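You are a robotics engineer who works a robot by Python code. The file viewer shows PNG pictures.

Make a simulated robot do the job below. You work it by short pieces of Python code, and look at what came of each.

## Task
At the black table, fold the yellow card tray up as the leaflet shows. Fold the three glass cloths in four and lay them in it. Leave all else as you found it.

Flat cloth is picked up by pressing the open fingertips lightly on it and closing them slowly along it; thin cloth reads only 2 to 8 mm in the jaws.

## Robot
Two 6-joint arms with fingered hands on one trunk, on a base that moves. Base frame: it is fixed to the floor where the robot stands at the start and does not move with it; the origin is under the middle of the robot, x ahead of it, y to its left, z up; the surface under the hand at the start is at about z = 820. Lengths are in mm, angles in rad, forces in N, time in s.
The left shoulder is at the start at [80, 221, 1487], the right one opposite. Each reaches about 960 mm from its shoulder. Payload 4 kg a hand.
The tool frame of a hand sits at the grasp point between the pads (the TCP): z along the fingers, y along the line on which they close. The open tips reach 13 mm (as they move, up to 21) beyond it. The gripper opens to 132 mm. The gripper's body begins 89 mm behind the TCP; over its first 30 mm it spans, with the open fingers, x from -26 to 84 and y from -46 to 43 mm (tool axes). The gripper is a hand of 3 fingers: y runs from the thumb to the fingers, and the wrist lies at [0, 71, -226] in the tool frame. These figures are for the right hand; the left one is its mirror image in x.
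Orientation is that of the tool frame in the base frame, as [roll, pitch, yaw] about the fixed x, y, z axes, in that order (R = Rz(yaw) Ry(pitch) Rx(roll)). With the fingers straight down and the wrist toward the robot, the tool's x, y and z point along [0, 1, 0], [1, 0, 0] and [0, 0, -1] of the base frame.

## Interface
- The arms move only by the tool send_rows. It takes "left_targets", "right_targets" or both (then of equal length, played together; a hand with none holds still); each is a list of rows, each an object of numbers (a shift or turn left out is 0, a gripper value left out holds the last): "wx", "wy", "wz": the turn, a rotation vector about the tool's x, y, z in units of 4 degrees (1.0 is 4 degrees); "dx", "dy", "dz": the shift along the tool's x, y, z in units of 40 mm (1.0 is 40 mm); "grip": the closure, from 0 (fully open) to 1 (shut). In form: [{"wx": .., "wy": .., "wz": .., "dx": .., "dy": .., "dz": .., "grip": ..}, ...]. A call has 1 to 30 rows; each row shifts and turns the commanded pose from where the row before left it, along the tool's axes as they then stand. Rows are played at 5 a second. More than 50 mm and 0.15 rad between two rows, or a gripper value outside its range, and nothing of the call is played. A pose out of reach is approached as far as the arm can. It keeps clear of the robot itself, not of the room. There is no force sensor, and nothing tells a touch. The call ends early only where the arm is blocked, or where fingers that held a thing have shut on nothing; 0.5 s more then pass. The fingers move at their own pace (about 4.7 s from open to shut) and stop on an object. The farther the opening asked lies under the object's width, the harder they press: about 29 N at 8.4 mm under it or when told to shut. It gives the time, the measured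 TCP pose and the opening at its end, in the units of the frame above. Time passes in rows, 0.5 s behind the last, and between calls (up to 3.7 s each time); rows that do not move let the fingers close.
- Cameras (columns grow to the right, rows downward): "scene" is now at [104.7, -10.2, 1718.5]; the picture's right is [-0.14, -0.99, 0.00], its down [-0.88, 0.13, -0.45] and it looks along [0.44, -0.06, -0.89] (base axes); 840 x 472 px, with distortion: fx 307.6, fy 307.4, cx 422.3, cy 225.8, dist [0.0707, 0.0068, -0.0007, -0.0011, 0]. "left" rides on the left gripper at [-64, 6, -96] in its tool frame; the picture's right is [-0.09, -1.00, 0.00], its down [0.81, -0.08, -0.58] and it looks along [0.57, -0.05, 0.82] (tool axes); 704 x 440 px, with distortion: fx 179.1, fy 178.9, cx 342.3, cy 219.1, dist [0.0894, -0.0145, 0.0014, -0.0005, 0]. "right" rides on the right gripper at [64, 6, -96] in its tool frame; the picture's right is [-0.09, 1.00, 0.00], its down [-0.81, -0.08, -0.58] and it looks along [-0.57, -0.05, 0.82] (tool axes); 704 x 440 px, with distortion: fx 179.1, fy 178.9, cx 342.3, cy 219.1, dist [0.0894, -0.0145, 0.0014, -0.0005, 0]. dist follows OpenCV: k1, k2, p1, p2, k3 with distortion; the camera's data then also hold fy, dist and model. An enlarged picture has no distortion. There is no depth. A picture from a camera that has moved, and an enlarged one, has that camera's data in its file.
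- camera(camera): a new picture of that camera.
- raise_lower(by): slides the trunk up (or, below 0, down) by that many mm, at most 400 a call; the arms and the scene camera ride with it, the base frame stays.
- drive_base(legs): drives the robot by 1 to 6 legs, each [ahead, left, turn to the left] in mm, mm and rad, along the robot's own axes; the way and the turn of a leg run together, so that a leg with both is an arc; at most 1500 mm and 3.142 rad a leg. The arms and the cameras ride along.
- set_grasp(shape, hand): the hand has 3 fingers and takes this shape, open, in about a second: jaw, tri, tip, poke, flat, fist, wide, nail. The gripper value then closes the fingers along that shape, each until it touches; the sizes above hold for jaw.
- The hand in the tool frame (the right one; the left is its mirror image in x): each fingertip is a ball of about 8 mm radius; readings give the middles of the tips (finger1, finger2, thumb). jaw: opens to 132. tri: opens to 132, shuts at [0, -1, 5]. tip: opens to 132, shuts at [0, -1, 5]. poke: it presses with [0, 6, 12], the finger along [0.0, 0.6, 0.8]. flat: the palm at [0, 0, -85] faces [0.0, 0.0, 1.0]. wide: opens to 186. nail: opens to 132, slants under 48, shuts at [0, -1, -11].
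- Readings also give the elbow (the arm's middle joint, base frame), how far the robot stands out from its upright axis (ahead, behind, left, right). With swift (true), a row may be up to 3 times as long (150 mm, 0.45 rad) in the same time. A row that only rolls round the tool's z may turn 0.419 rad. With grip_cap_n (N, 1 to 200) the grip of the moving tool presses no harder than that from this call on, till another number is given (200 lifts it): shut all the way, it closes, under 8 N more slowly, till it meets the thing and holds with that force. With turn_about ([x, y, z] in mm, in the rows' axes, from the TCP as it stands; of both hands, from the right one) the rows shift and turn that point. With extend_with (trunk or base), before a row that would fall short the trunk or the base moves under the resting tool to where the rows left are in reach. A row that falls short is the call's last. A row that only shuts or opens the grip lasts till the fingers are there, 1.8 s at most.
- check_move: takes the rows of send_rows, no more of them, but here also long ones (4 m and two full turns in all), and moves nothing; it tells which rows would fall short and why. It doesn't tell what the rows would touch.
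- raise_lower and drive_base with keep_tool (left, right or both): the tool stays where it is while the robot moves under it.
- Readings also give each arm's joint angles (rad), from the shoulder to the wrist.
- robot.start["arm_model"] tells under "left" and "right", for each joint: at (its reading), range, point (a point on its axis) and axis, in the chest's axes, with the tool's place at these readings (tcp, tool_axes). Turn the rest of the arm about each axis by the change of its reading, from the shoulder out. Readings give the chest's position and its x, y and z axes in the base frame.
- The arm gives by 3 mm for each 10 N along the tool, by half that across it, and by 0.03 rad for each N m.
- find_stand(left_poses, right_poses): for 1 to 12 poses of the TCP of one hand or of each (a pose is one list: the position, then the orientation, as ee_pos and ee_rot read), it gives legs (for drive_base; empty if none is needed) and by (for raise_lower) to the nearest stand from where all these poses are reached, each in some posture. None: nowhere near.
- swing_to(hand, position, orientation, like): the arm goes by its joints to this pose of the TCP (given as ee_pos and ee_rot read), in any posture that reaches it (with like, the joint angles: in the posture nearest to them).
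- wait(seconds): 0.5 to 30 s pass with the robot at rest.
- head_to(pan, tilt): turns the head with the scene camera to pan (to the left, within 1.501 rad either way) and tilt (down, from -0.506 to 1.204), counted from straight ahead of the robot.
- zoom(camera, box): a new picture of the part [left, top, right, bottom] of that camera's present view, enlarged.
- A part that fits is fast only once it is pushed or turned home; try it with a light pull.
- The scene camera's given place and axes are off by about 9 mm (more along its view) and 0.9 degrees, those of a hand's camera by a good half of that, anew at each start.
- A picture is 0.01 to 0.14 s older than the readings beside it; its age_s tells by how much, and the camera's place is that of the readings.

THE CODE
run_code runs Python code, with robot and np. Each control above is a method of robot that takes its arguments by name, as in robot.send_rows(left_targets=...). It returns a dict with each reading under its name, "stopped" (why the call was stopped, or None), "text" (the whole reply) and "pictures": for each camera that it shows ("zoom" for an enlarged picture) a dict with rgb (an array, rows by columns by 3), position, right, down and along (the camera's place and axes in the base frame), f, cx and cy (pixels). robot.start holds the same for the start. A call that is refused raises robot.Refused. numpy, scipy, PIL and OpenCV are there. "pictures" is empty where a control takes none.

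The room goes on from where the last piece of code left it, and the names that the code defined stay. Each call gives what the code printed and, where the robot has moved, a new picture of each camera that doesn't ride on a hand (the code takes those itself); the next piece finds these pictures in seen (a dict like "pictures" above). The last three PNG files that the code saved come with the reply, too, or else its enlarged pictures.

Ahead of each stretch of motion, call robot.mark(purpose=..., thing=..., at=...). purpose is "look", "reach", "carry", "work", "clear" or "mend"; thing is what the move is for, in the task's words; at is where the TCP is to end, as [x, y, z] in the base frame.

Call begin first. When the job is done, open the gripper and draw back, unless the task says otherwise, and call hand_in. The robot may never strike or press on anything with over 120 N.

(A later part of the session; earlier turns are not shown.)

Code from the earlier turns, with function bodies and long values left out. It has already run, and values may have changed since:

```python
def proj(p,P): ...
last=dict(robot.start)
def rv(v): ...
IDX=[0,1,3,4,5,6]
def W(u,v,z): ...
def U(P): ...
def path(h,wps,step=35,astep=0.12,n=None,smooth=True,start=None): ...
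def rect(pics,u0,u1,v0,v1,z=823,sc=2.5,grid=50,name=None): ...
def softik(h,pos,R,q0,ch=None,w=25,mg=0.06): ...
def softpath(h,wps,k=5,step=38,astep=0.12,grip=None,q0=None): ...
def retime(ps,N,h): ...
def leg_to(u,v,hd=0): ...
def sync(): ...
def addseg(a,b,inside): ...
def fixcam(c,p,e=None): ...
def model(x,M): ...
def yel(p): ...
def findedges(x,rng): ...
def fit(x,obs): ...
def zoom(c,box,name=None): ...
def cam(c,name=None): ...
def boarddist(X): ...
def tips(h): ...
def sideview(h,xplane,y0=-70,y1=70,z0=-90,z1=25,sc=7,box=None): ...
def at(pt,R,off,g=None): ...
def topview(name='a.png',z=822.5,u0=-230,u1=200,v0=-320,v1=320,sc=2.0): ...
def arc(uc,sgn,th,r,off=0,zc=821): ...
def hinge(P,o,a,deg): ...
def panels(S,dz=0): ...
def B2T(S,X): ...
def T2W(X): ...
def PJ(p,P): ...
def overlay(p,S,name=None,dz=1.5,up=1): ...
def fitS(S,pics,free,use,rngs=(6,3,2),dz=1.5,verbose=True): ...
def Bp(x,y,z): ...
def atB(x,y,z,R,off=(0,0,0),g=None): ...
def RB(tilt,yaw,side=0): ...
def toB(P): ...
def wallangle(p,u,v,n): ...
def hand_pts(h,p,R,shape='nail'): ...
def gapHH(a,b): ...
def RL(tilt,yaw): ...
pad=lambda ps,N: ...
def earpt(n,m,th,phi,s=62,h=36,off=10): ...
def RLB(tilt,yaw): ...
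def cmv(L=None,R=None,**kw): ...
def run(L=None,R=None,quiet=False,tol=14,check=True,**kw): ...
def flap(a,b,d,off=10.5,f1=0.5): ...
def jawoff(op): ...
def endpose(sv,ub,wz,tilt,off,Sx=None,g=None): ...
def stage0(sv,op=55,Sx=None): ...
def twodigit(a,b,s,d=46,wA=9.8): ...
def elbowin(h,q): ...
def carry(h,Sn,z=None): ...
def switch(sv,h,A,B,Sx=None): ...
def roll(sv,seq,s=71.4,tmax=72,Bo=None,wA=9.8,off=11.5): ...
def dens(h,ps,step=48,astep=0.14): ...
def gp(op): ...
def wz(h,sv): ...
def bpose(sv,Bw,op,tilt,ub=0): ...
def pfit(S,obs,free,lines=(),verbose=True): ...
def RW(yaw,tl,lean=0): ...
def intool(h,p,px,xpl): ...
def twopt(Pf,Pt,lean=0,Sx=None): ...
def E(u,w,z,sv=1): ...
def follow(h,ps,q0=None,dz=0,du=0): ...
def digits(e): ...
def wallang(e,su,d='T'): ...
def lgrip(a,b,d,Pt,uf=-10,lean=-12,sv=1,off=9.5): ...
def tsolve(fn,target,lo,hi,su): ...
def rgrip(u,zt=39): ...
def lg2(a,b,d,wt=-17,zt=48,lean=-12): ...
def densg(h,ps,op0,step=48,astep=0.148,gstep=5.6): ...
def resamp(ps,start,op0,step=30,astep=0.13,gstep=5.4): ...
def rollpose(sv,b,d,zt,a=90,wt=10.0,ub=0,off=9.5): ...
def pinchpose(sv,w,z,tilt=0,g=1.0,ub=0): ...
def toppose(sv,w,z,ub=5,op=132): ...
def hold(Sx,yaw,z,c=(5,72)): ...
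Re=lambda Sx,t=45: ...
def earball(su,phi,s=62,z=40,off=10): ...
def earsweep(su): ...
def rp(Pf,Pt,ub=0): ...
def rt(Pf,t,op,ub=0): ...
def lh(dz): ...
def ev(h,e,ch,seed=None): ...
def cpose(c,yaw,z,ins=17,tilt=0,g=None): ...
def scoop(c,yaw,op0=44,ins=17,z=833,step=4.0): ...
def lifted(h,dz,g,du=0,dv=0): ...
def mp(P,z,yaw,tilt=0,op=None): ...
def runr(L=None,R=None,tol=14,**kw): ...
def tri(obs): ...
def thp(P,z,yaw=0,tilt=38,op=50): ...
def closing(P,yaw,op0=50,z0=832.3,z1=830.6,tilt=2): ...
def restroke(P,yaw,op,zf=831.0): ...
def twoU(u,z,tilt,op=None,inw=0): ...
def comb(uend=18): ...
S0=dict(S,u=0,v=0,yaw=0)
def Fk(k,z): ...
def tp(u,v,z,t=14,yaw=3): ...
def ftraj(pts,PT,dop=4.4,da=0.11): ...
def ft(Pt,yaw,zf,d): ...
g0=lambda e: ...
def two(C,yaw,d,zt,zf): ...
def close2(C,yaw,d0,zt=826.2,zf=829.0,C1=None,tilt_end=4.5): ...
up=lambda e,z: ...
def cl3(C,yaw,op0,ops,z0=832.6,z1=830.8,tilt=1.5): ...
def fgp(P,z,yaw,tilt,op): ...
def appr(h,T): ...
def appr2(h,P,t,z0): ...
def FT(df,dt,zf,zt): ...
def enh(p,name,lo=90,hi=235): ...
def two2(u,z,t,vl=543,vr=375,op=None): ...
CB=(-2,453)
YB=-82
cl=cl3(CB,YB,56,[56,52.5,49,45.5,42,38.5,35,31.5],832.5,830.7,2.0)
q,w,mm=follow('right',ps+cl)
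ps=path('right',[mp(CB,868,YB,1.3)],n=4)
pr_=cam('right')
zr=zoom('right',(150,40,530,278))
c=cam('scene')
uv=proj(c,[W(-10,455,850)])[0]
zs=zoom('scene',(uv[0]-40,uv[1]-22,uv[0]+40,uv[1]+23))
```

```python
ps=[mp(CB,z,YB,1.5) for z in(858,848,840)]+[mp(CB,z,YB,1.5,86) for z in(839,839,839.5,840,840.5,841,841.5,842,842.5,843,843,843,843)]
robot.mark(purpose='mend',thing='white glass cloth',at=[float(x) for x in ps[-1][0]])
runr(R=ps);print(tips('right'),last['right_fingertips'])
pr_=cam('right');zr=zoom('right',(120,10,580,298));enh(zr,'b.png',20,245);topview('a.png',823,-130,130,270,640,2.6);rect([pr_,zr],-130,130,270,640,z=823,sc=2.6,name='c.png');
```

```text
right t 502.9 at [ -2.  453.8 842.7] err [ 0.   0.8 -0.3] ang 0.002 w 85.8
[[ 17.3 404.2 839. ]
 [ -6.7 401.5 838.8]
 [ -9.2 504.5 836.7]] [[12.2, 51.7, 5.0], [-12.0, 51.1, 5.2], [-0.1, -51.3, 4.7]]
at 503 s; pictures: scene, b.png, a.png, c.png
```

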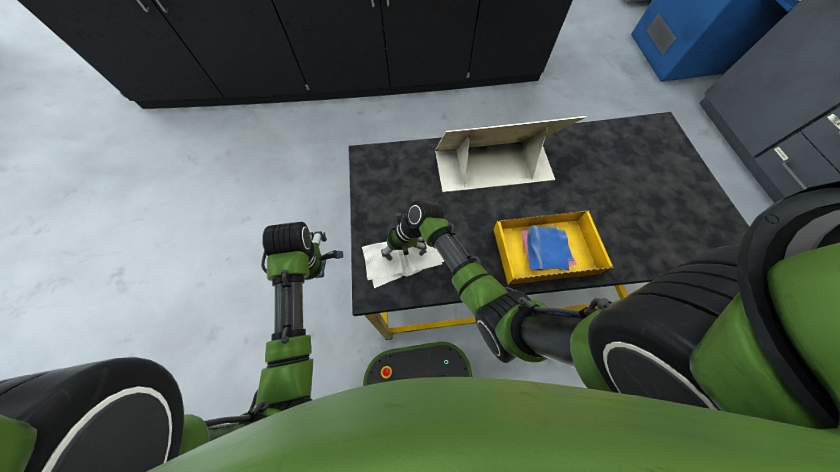

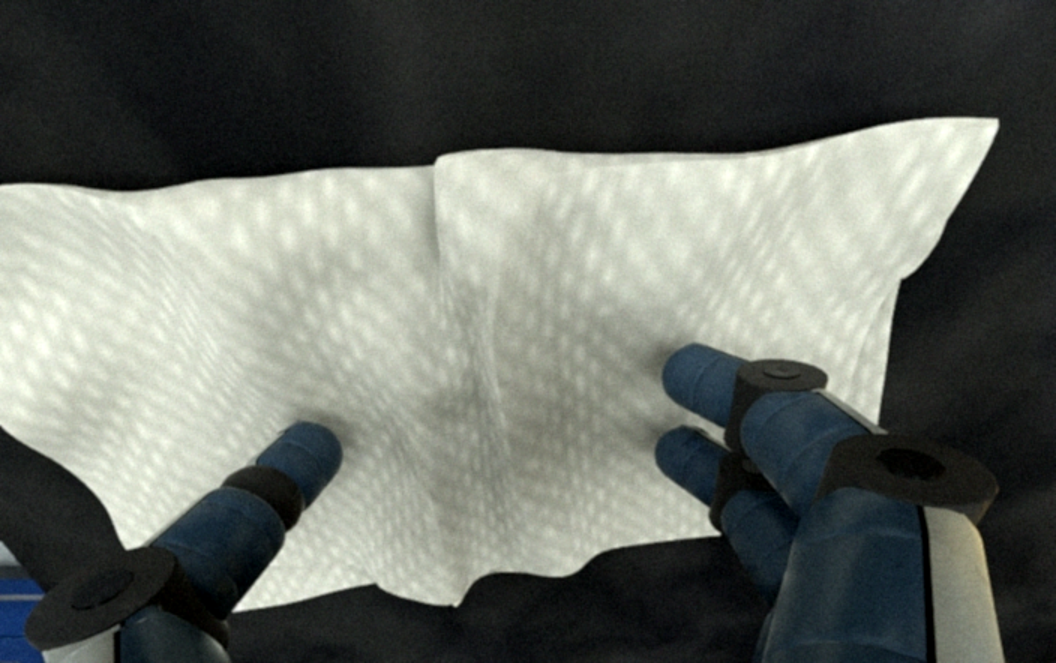

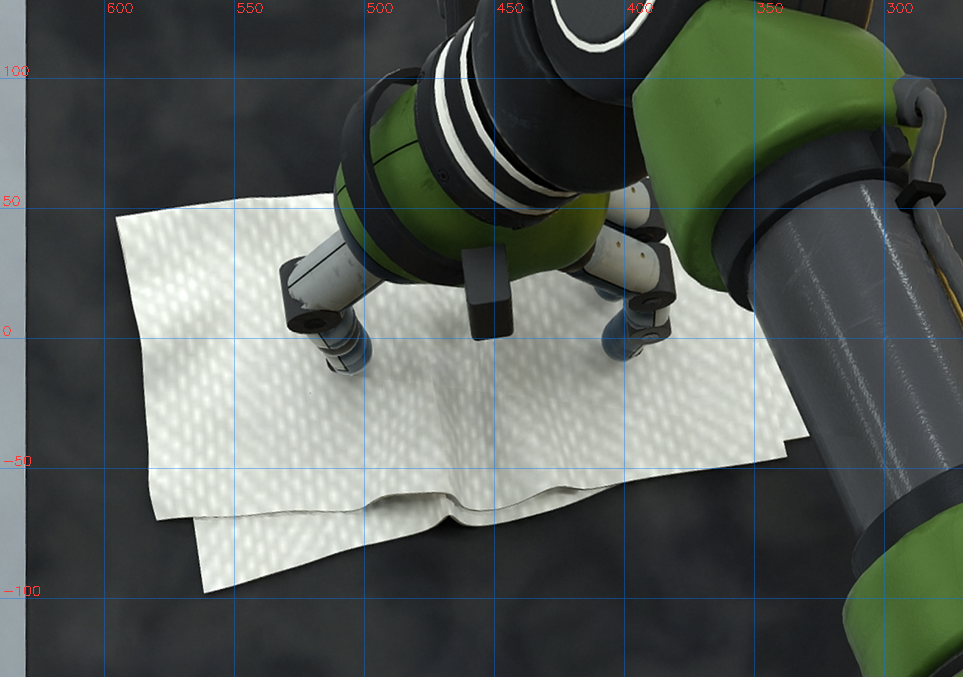

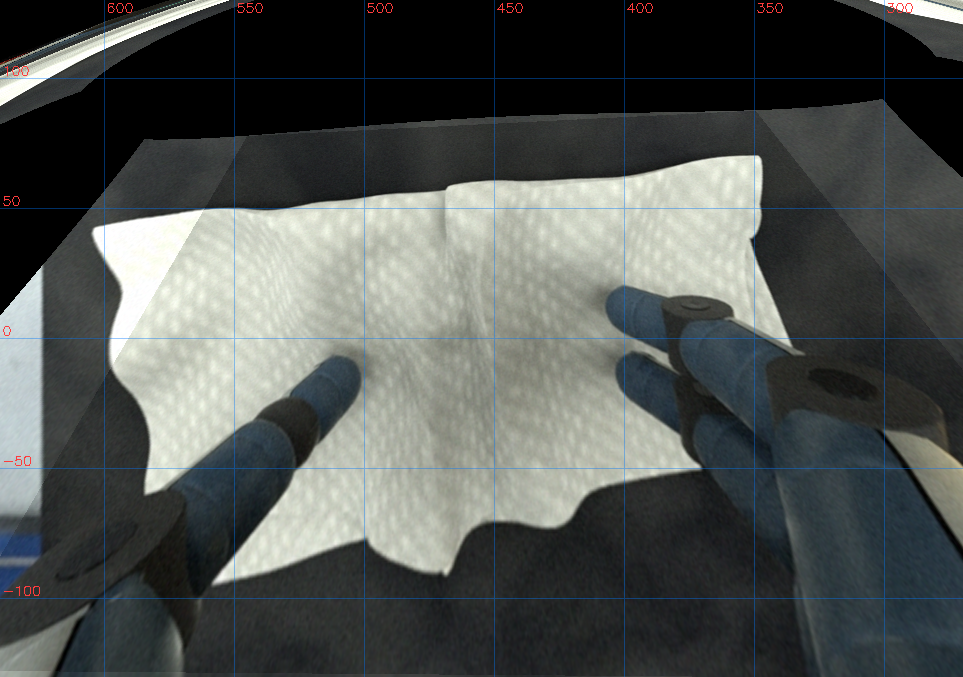

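```python
CB=(-6,458.5);YB=-82
ps=[two(CB,YB,102,833,834.4),two(CB,YB,102,827.2,828.6),two(CB,YB,102,827.2,828.6)]
ps+=[two(CB,YB,d,827.2-0.4*k/11,828.6-0.5*k/11) for k,d in enumerate(np.arange(98,53,-4))]
robot.mark(purpose='reach',thing='white glass cloth',at=[float(x) for x in ps[-1][0]])
runr(R=ps);print(tips('right'),last['right_fingertips'])
pr_=cam('right');zr=zoom('right',(120,10,580,298));enh(zr,'b.png',20,245);topview('a.png',823,-130,130,270,640,2.6);rect([pr_,zr],-130,130,270,640,z=823,sc=2.6,name='c.png');
```

```text
right t 509.1 at [ -5.1 458.9 834. ] err [0.9 0.8 1.5] ang 0.003 w 32.1
[[ 10.  438.8 830.9]
 [-13.1 435.2 830.6]
 [ -7.8 477.4 831.9]] [[12.1, 21.9, 3.6], [-11.3, 22.2, 3.9], [-0.1, -18.8, 1.7]]
at 509 s; pictures: scene, b.png, a.png, c.png
```

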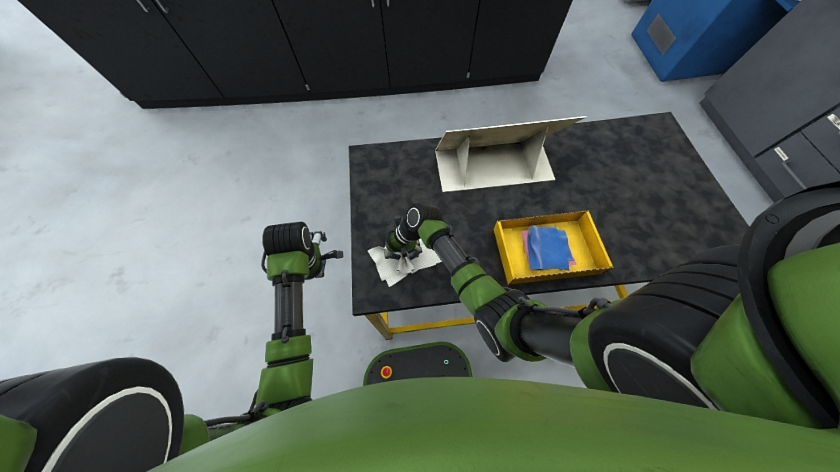

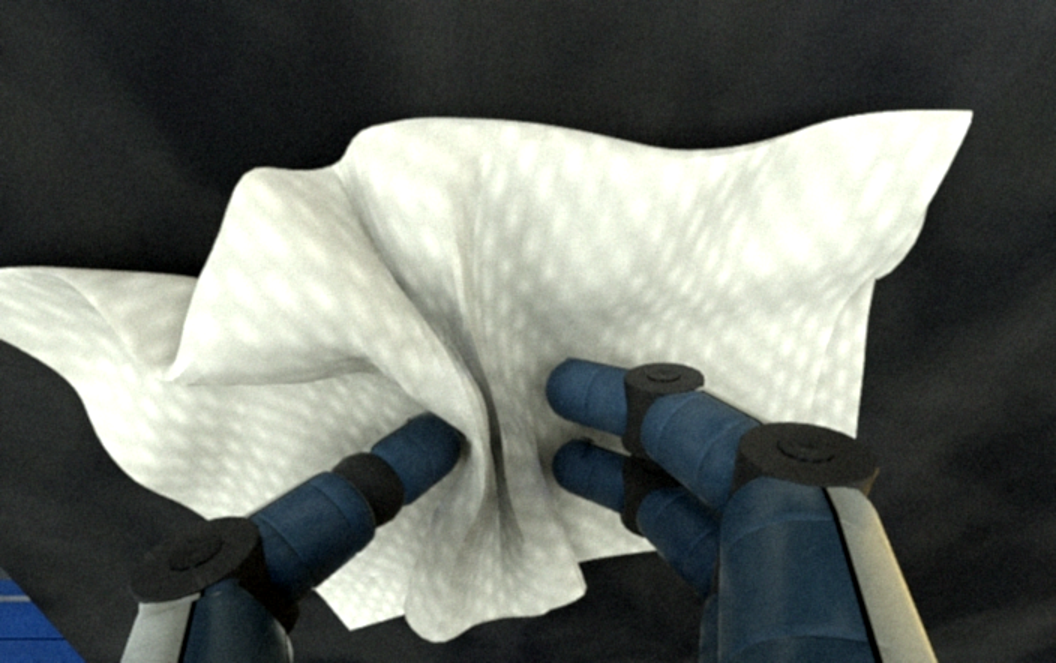

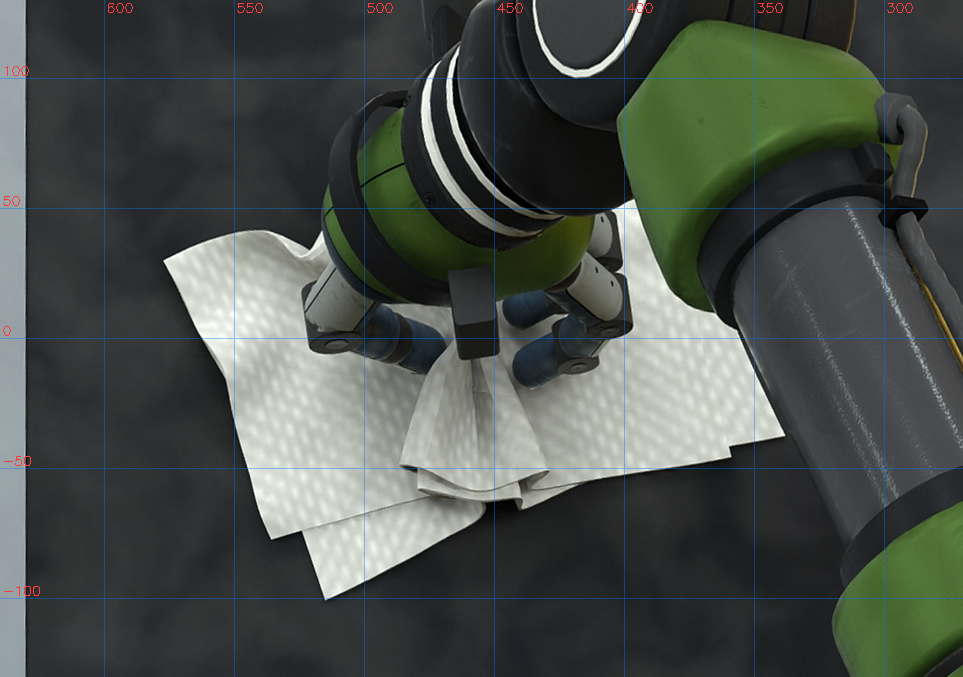

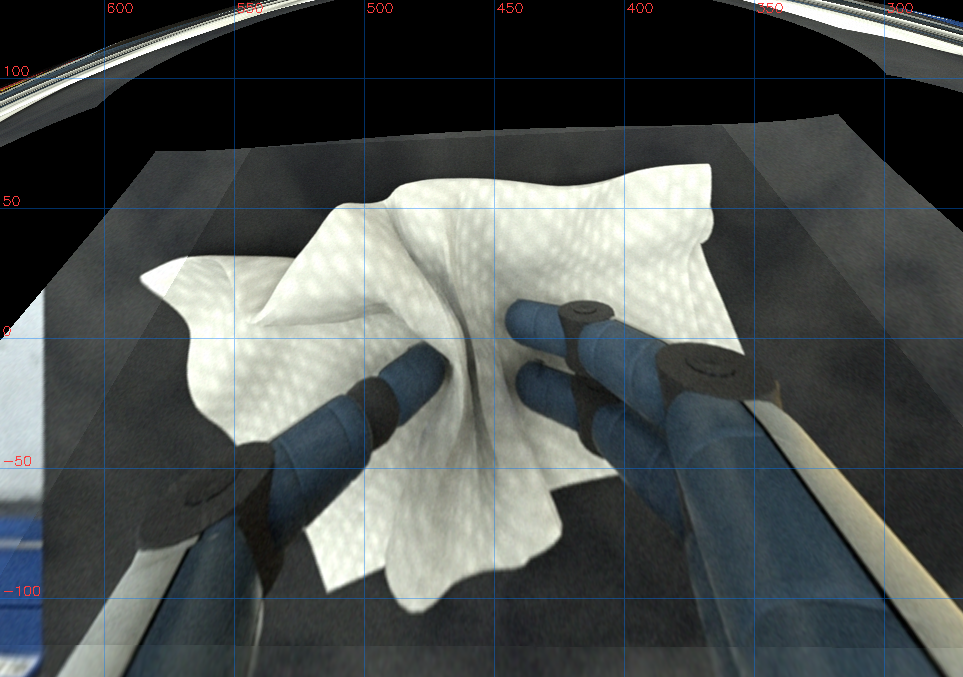

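```python
ps=[mp(CB,z,YB,1.3,op) for z,op in[(832,31),(831.7,26),(831.4,21),(831.1,16),(830.8,10),(830.6,0),(830.6,0),(830.6,0)]]
lift=path('right',[mp(CB,850,YB,1.5),mp((-6,456),898,-84,2)],step=15,start=ps[-1][:2])
robot.mark(purpose='carry',thing='white glass cloth',at=[float(x) for x in lift[-1][0]])
runr(R=ps+lift);print(tips('right'),last['right_fingertips'])
pr_=cam('right');zr=zoom('right',(280,160,390,229));enh(zr,'b.png',20,235);zr=zoom('right',(150,40,530,278));enh(zr,'c.png',20,235)
c=cam('scene');uv=proj(c,[W(-10,455,860)])[0];zs=zoom('scene',(uv[0]-40,uv[1]-22,uv[0]+40,uv[1]+23));enh(zs,'a.png',20,255)
```

```text
right t 512.8 at [ -5.9 456.9 898.4] err [0.1 0.9 0.4] ang 0.005 w 15.0
[[  7.2 448.1 895.6]
 [-17.1 444.8 895.6]
 [ -7.1 464.7 898.6]] [[12.1, 9.9, 3.2], [-12.4, 10.8, 3.2], [-0.4, -7.9, -0.5]]
at 513 s; pictures: scene, b.png, c.png, a.png
```

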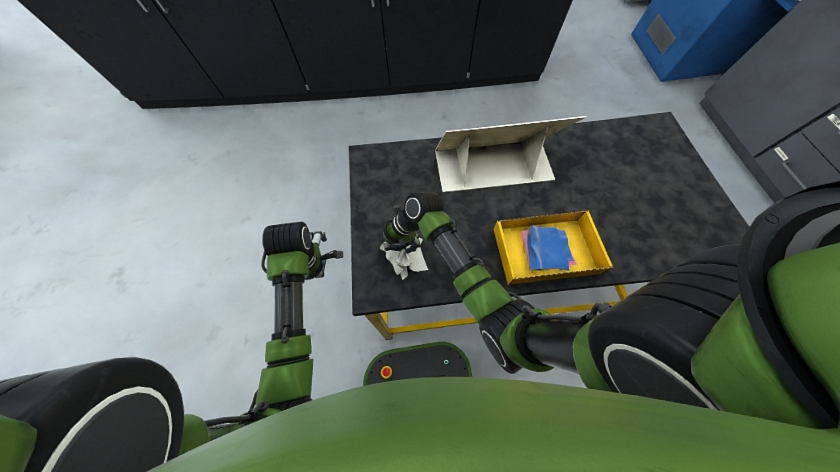

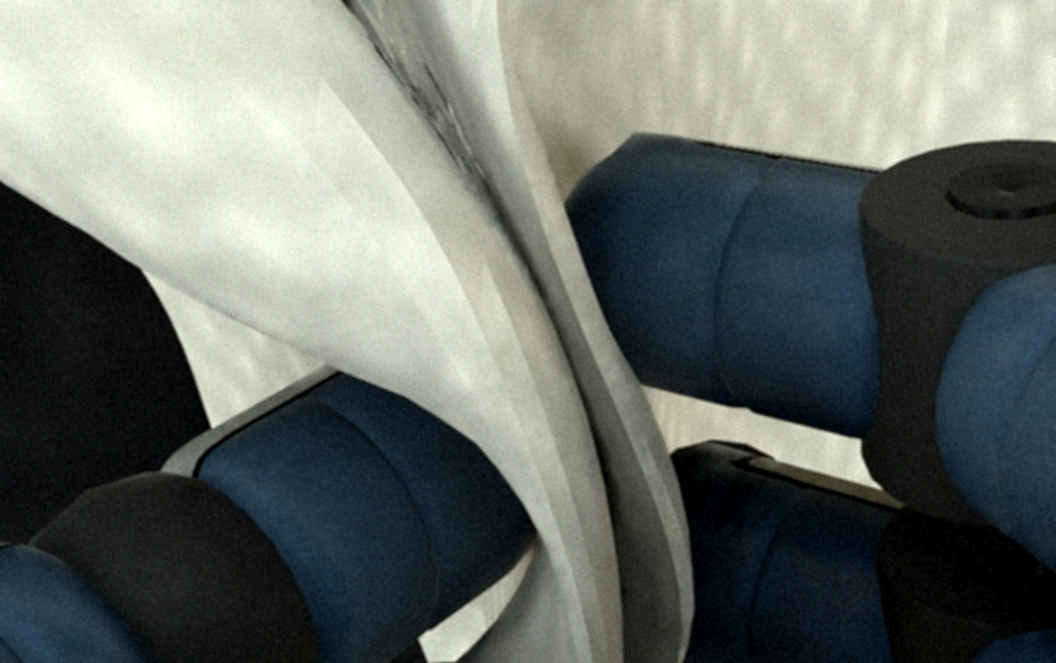

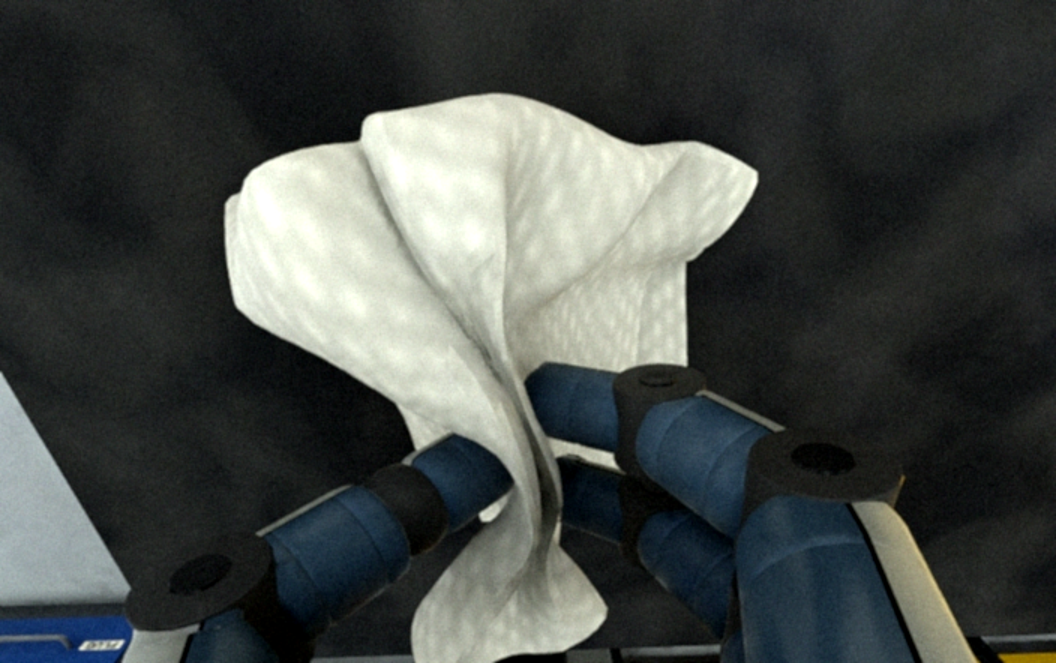

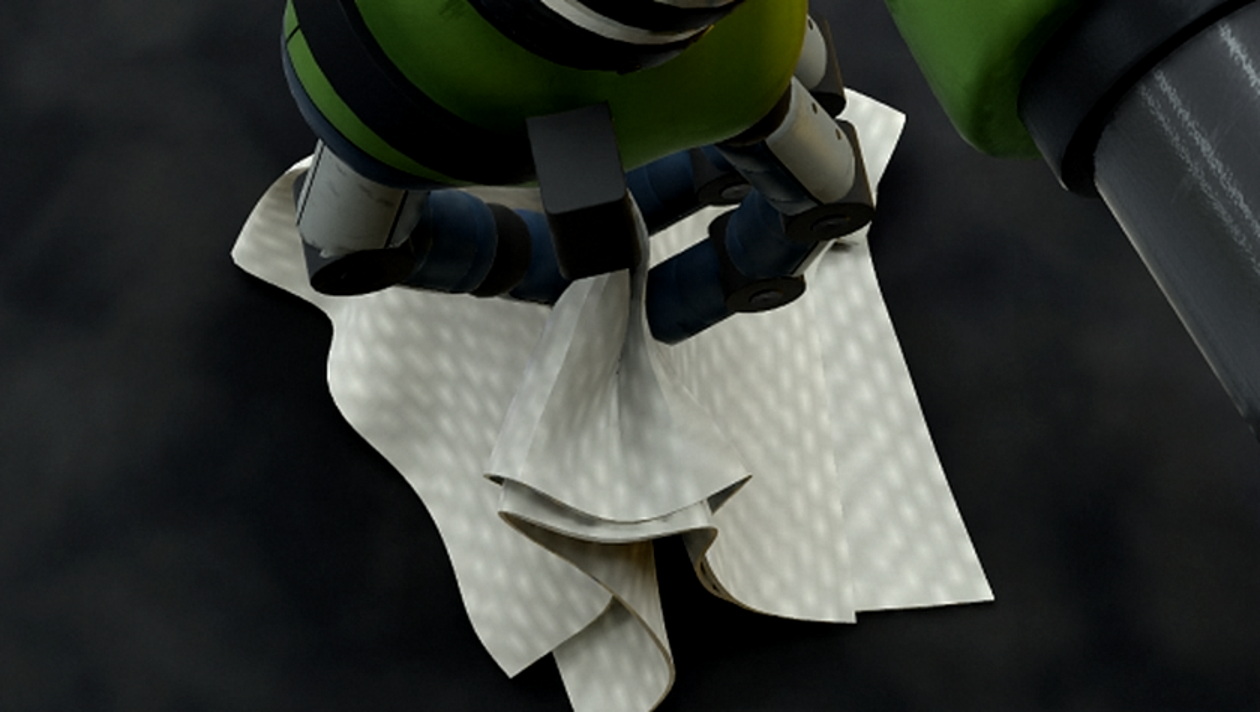

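```python
wp=[mp((-12,440),942,-87,2),mp((-25,370),966,-90,2),mp((-30,215),953,-90,2)]
pa=path('right',wp,step=25,astep=0.1)
wp2=[mp((-30,138),926,-90,1),mp((-30,82),906,-90,-3),mp((-30,32),888,-90,-9),mp((-30,-6),874,-90,-15),mp((-30,-22),866,-90,-18)]
pb=path('right',wp2,step=18,astep=0.1,start=pa[-1][:2])
q,w,mm=follow('right',pa+pb);print(np.round(q[IDX],2),w,np.round(mm,2),cmv(None,pa+pb),len(pa),len(pb))
print(min((boarddist(X)-r).min() for X,r in[hand_pts('right',p,R,'jaw') for p,R,g in pa+pb]))
robot.mark(purpose='carry',thing='white glass cloth',at=[float(x) for x in pb[-1][0]])
runr(R=pa+pb);print(tips('right'))
pr_=cam('right','a.png');zr=zoom('right',(100,40,530,309),'b.png')
c=cam('scene');uv=proj(c,[W(-42,0,850)])[0];zs=zoom('scene',(uv[0]-75,uv[1]-48,uv[0]+75,uv[1]+40),'c.png');
```

```text
[ 0.9  0.7  0.3  0.6 -1.8  0.6] 4.1897695631362146e-12 [1.  1.1 0.3 2.2 0.  1.1] (True, 'every row is in reach') 12 15
212.9529952801445
right t 519.1 at [-30.1 -22.2 866.6] err [-0.1 -0.2  0.6] ang 0.001 w 14.5
[[-18.  -30.7 860.5]
 [-42.2 -30.8 859.7]
 [-30.5 -14.9 869.5]]
at 519 s; pictures: scene, a.png, b.png, c.png
```

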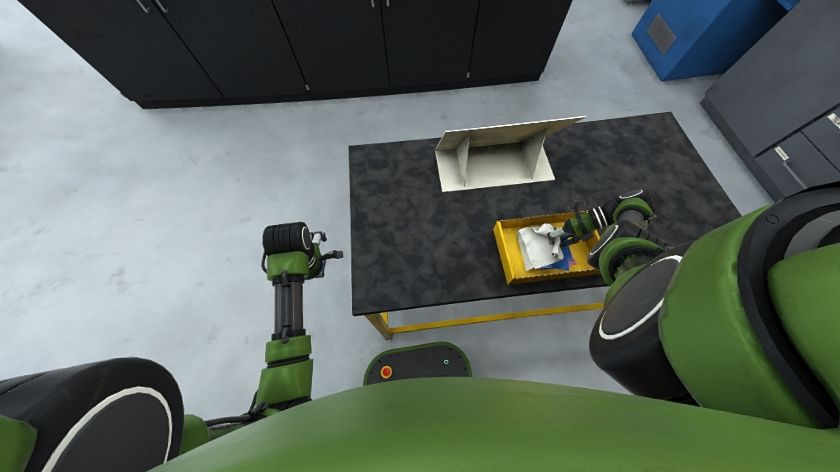

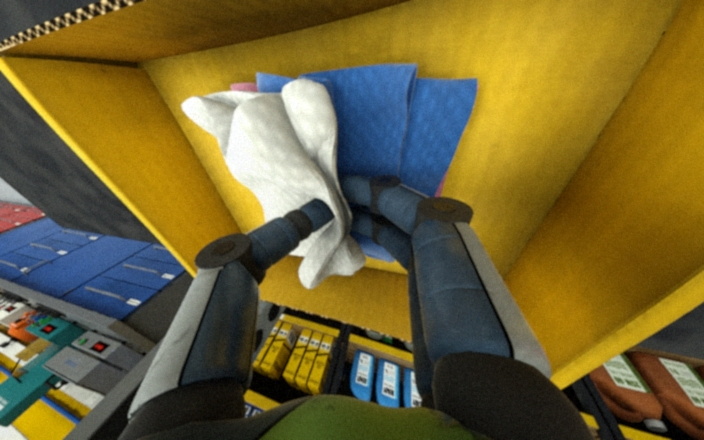

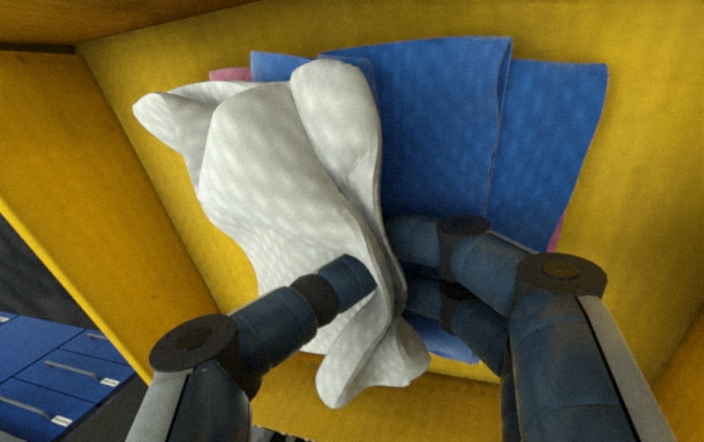

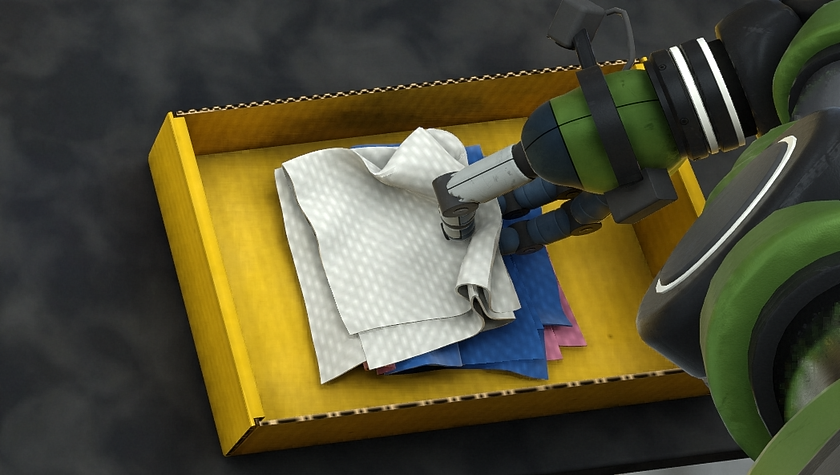

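```python
print(last['right_joint angles'],last['trunk travel left (down, up)'])
t0=tips('right')[2]
seq=[(16,864,-16),(22,861,-13),(28,859.5,-10),(34,859,-7),(40,859,-4),(44,859,-2)]
ps=[thp((t0[0],t0[1]+2-0.8*k),z,-90,t,op) for k,(op,z,t) in enumerate(seq)]
for k in range(1,7):
    q,w,mm=follow('right',ps[:k]);print(np.round(U(ps[k-1][0])),np.round(q[IDX],2),round(w,2))
print(cmv(None,ps))
```

```text
[0.878, 0.599, 0.0, 0.485, 0.628, -1.892, 0.66] [-795.0, 45.0]
[-31. -30. 864.] [ 0.9  0.6  0.4  0.6 -1.8  0.6] 0.0
[-31. -34. 861.] [ 0.9  0.6  0.6  0.6 -1.9  0.7] 0.0
[-31. -38. 860.] [ 0.9  0.5  0.7  0.6 -1.9  0.7] 0.0
[-31. -41. 860.] [ 0.8  0.5  0.8  0.5 -1.9  0.7] 0.0
[-31. -45. 861.] [ 0.8  0.4  0.8  0.5 -1.8  0.8] 0.0
[-31. -48. 862.] [ 0.8  0.4  0.9  0.5 -1.8  0.8] 0.0
(True, 'every row is in reach')
at 519 s; pictures: scene
```

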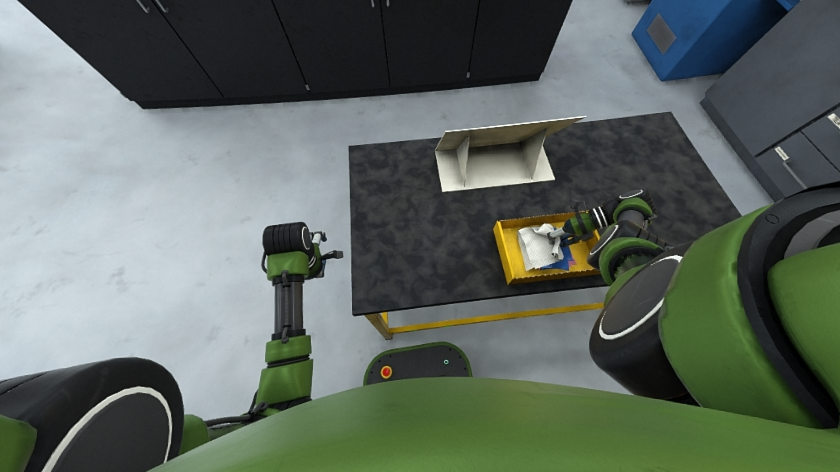

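```python
robot.mark(purpose='clear',thing='white glass cloth',at=[float(x) for x in ps[-1][0]])
runr(R=ps+[ps[-1]]);print(tips('right'))
pr_=cam('right','a.png');zr=zoom('right',(100,40,530,309),'b.png')
zs=zoom('scene',(uv[0]-75,uv[1]-48,uv[0]+75,uv[1]+40),'c.png');
```

```text
right t 520.8 at [-30.2 -47.5 863.5] err [0.3 0.2 1.1] ang 0.004 w 43.3
[[-18.7 -77.3 857. ]
 [-42.6 -77.5 857.4]
 [-30.5 -17.1 861.2]]
at 521 s; pictures: scene, a.png, b.png, c.png
```

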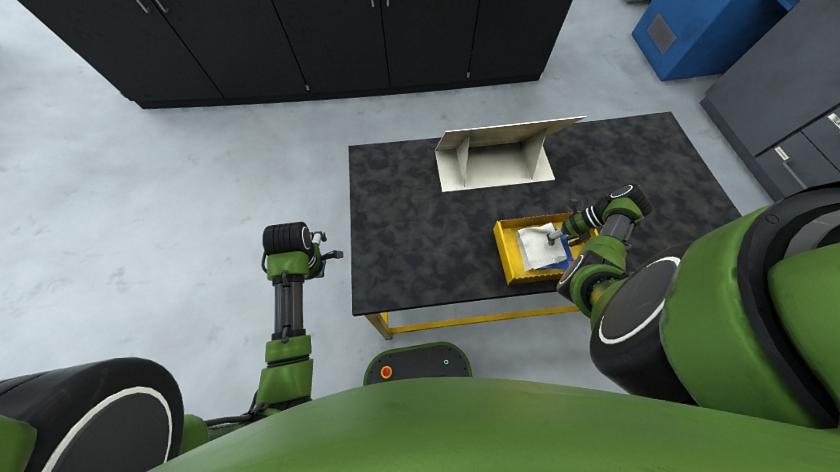

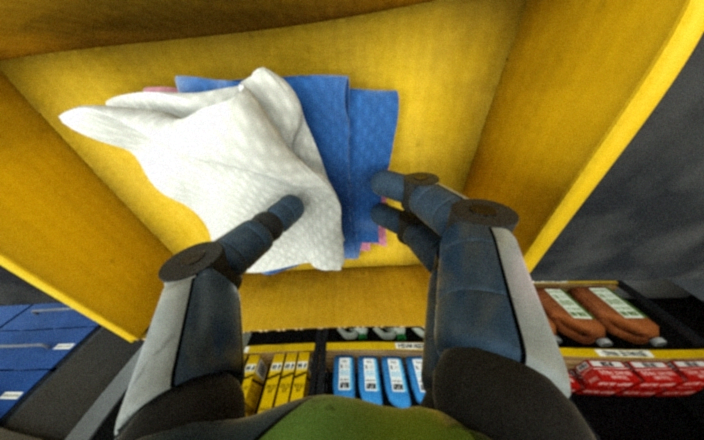

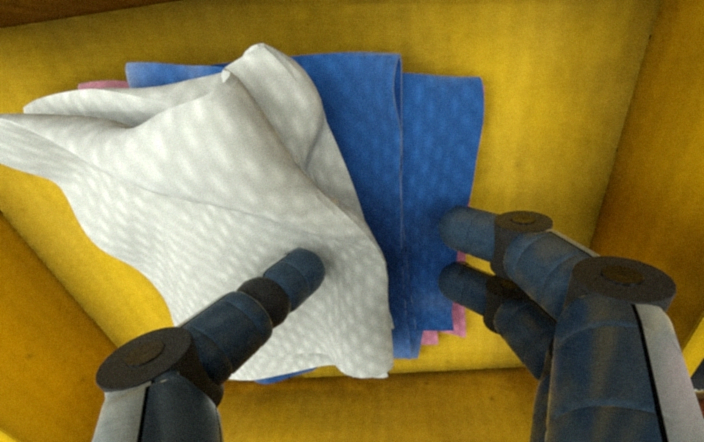

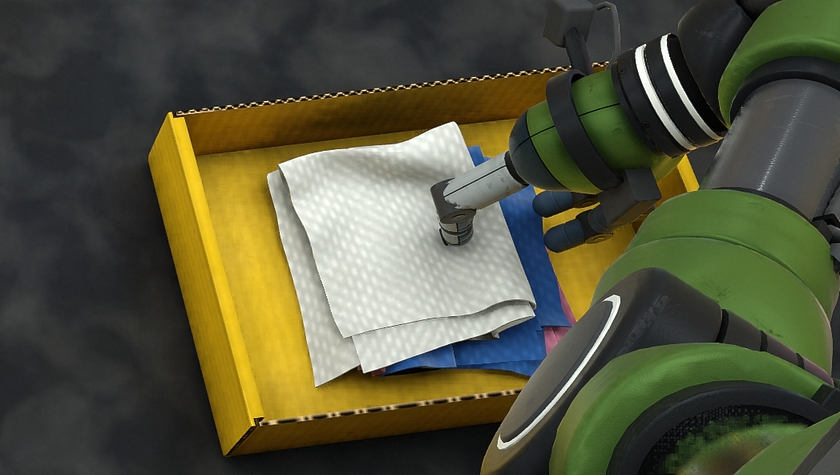

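```python
ps=path('right',[mp((-30,-46),885,-90,2),mp((-28,-20),945,-90,10)],step=20)
robot.mark(purpose='clear',thing='white glass cloth',at=[float(x) for x in ps[-1][0]])
runr(R=ps)
pr_=cam('right');zr=zoom('right',(150,60,520,291),'b.png')
zs=zoom('scene',(uv[0]-75,uv[1]-48,uv[0]+75,uv[1]+40),'c.png');rect([pr_,zr],-150,70,-160,150,z=850,sc=3,grid=20,name='a.png');print(U(pr_['position']))
```

```text
right t 522.3 at [-28.4 -20.2 946.3] err [-0.4 -0.2  1.3] ang 0.003 w 44.0
[  29.9  -12.7 1043.2]
at 522 s; pictures: scene, b.png, c.png, a.png
```

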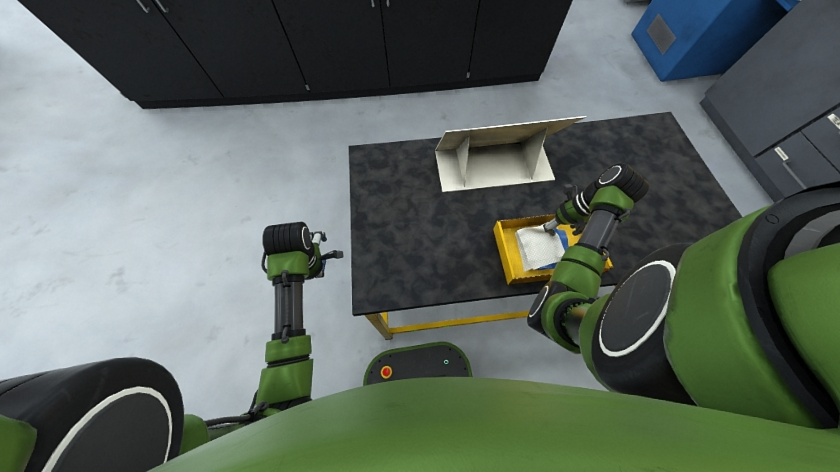

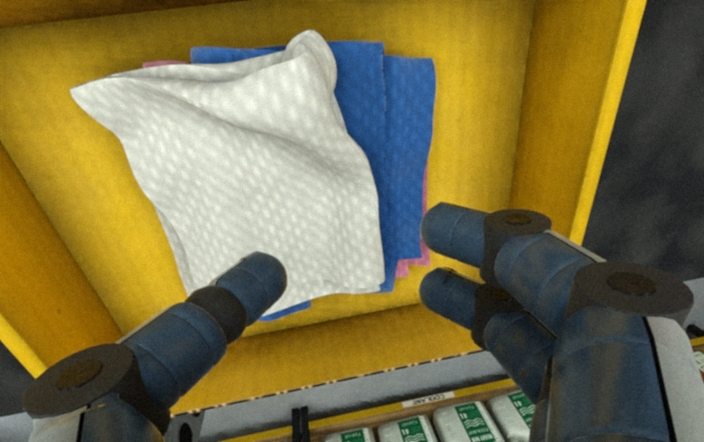

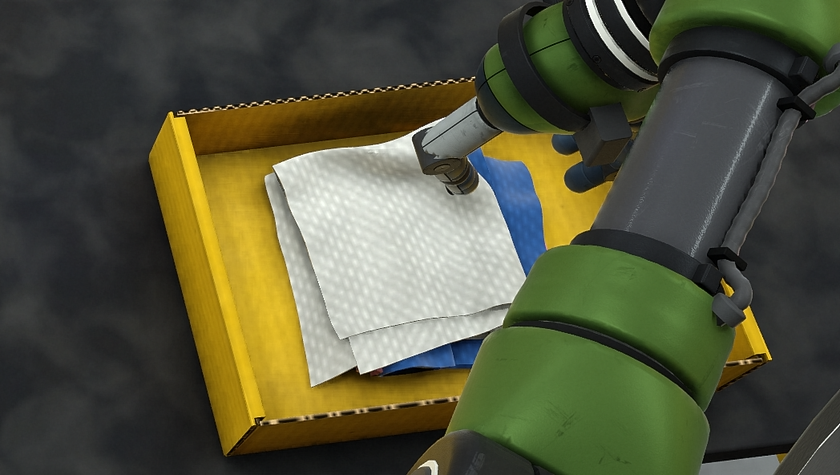

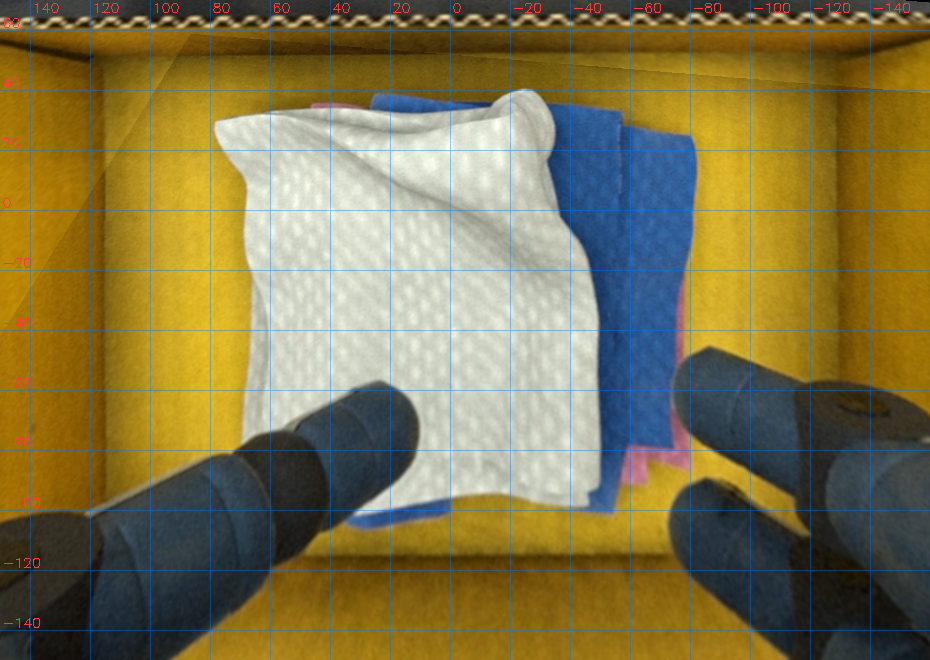

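```python
for nm,a,b in[('corner',(457,122),(312,30)),('far left',(273,166),(71,90)),('near fold',(535,303),(383,290))]:
    print(nm,tri([(zs,a),(zr,b)]))
z2=zoom('right',(250,60,370,135));enh(z2,'b.png',20,245)
cam('left','c.png');
```

```text
corner [ 35.5 -27.  879.9]
far left [ 29.5  77.4 851.2]
near fold [-84.  -43.5 871.8]
at 522 s; pictures: b.png, c.png
```

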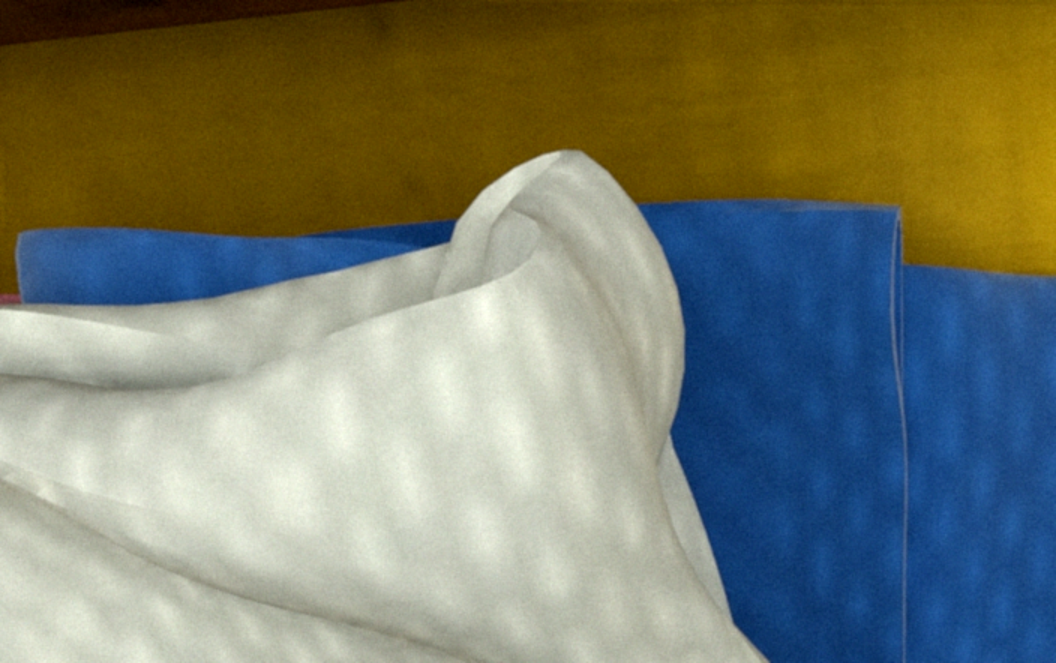

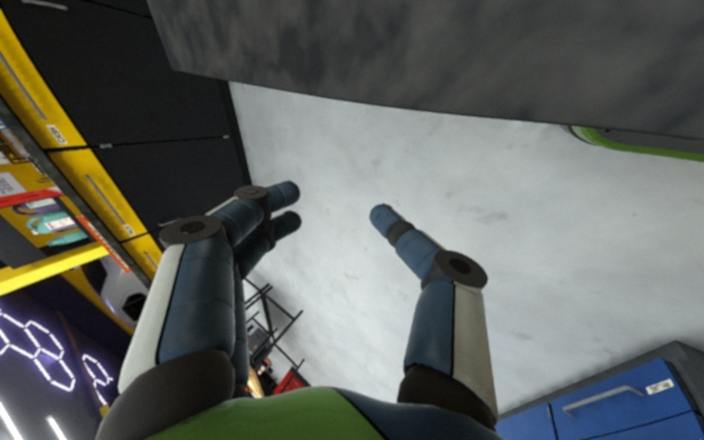

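```python
def pt(vf,zf,zt,u=17): 
    h=np.sqrt(60**2-(zf-zt)**2);return g0(twopt((u,vf,zf),(u,vf+h,zt),0,S0))
ps=path('right',[pt(-16,905,905,12),pt(-20,888,892),pt(-29,868,874),pt(-36,852,856),pt(-36,848,850)],step=11,astep=0.08)
ps+=[ps[-1]]*3
ps+=path('right',[pt(-36,866,867),pt(-30,915,912,8),g0(mp((-20,10),965,-88,10))],step=18,start=ps[-1][:2])
q,w,mm=follow('right',ps);print(np.round(q[IDX],2),w,np.round(mm,2),len(ps))
robot.mark(purpose='work',thing='white glass cloth',at=[float(x) for x in pt(-36,848,850)[0]])
runr(R=ps)
pr_=cam('right');zr=zoom('right',(150,60,520,291),'b.png')
zs=zoom('scene',(uv[0]-75,uv[1]-48,uv[0]+75,uv[1]+40),'c.png');rect([pr_,zr],-150,70,-160,150,z=850,sc=3,grid=20,name='a.png');print(U(pr_['position']))
```

```text
[ 0.6  0.2  1.6  0.5 -2.   1.1] 5.130310665107866 [1.1 1.3 0.7 2.3 0.  1.9] 22
Traceback (most recent call last):
  File "code228", line 8, in <module>
    runr(R=ps)
    ~~~~^^^^^^
  File "code128", line 5, in runr
    if not ok: raise RuntimeError('not run: '+t)
               ^^^^^^^^^^^^^^^^^^^^^^^^^^^^^^^^^
RuntimeError: not run: right hand would fall short: row 22 (row 22: joint 5 at its end (1 is at the shoulder); short by 15.0 mm and 0.035 rad; no clear posture reaches the last pose from here; it does with the base -71.0 mm ahead and 71.0 to the left; it does with the tool turned by [-0.07, -0.244, 0.052] rad about the base axes; with extend_with the robot looks for a place from which the rows are in reach)
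at 522 s; pictures: scene
```

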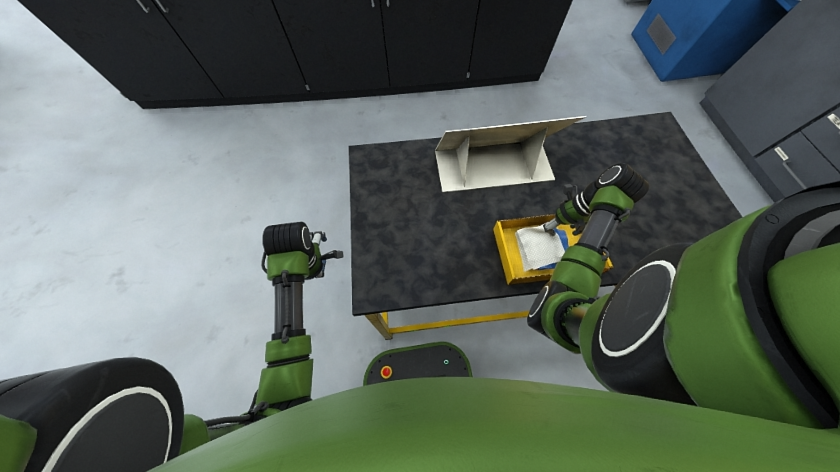

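```python
ps=path('right',[pt(-16,905,905,12),pt(-20,888,892),pt(-29,868,874),pt(-36,852,856),pt(-36,848,850)],step=11,astep=0.08)
ps+=[ps[-1]]*3
ps+=path('right',[pt(-36,866,867),pt(-30,912,908,10),g0(mp((0,70),945,-88,8))],step=18,start=ps[-1][:2])
q,w,mm=follow('right',ps);print(np.round(q[IDX],2),w,np.round(mm,2),len(ps),cmv(None,ps))
robot.mark(purpose='work',thing='white glass cloth',at=[float(x) for x in pt(-36,848,850)[0]])
runr(R=ps)
pr_=cam('right');zr=zoom('right',(230,60,600,291),'b.png')
zs=zoom('scene',(uv[0]-75,uv[1]-48,uv[0]+75,uv[1]+40),'c.png');rect([pr_,zr],-150,70,-160,150,z=850,sc=3,grid=20,name='a.png');print(U(pr_['position']))
```

```text
[ 0.5  0.1  1.5  0.5 -1.9  1.2] 1.3784452770372371e-11 [1.1 1.3 0.7 2.3 0.  1.8] 23 (True, 'every row is in reach')
right t 527.5 at [  0.   70.4 945.7] err [0.  0.4 0.7] ang 0.005 w 43.6
[  58.5   76.7 1042.4]
at 528 s; pictures: scene, b.png, c.png, a.png
```

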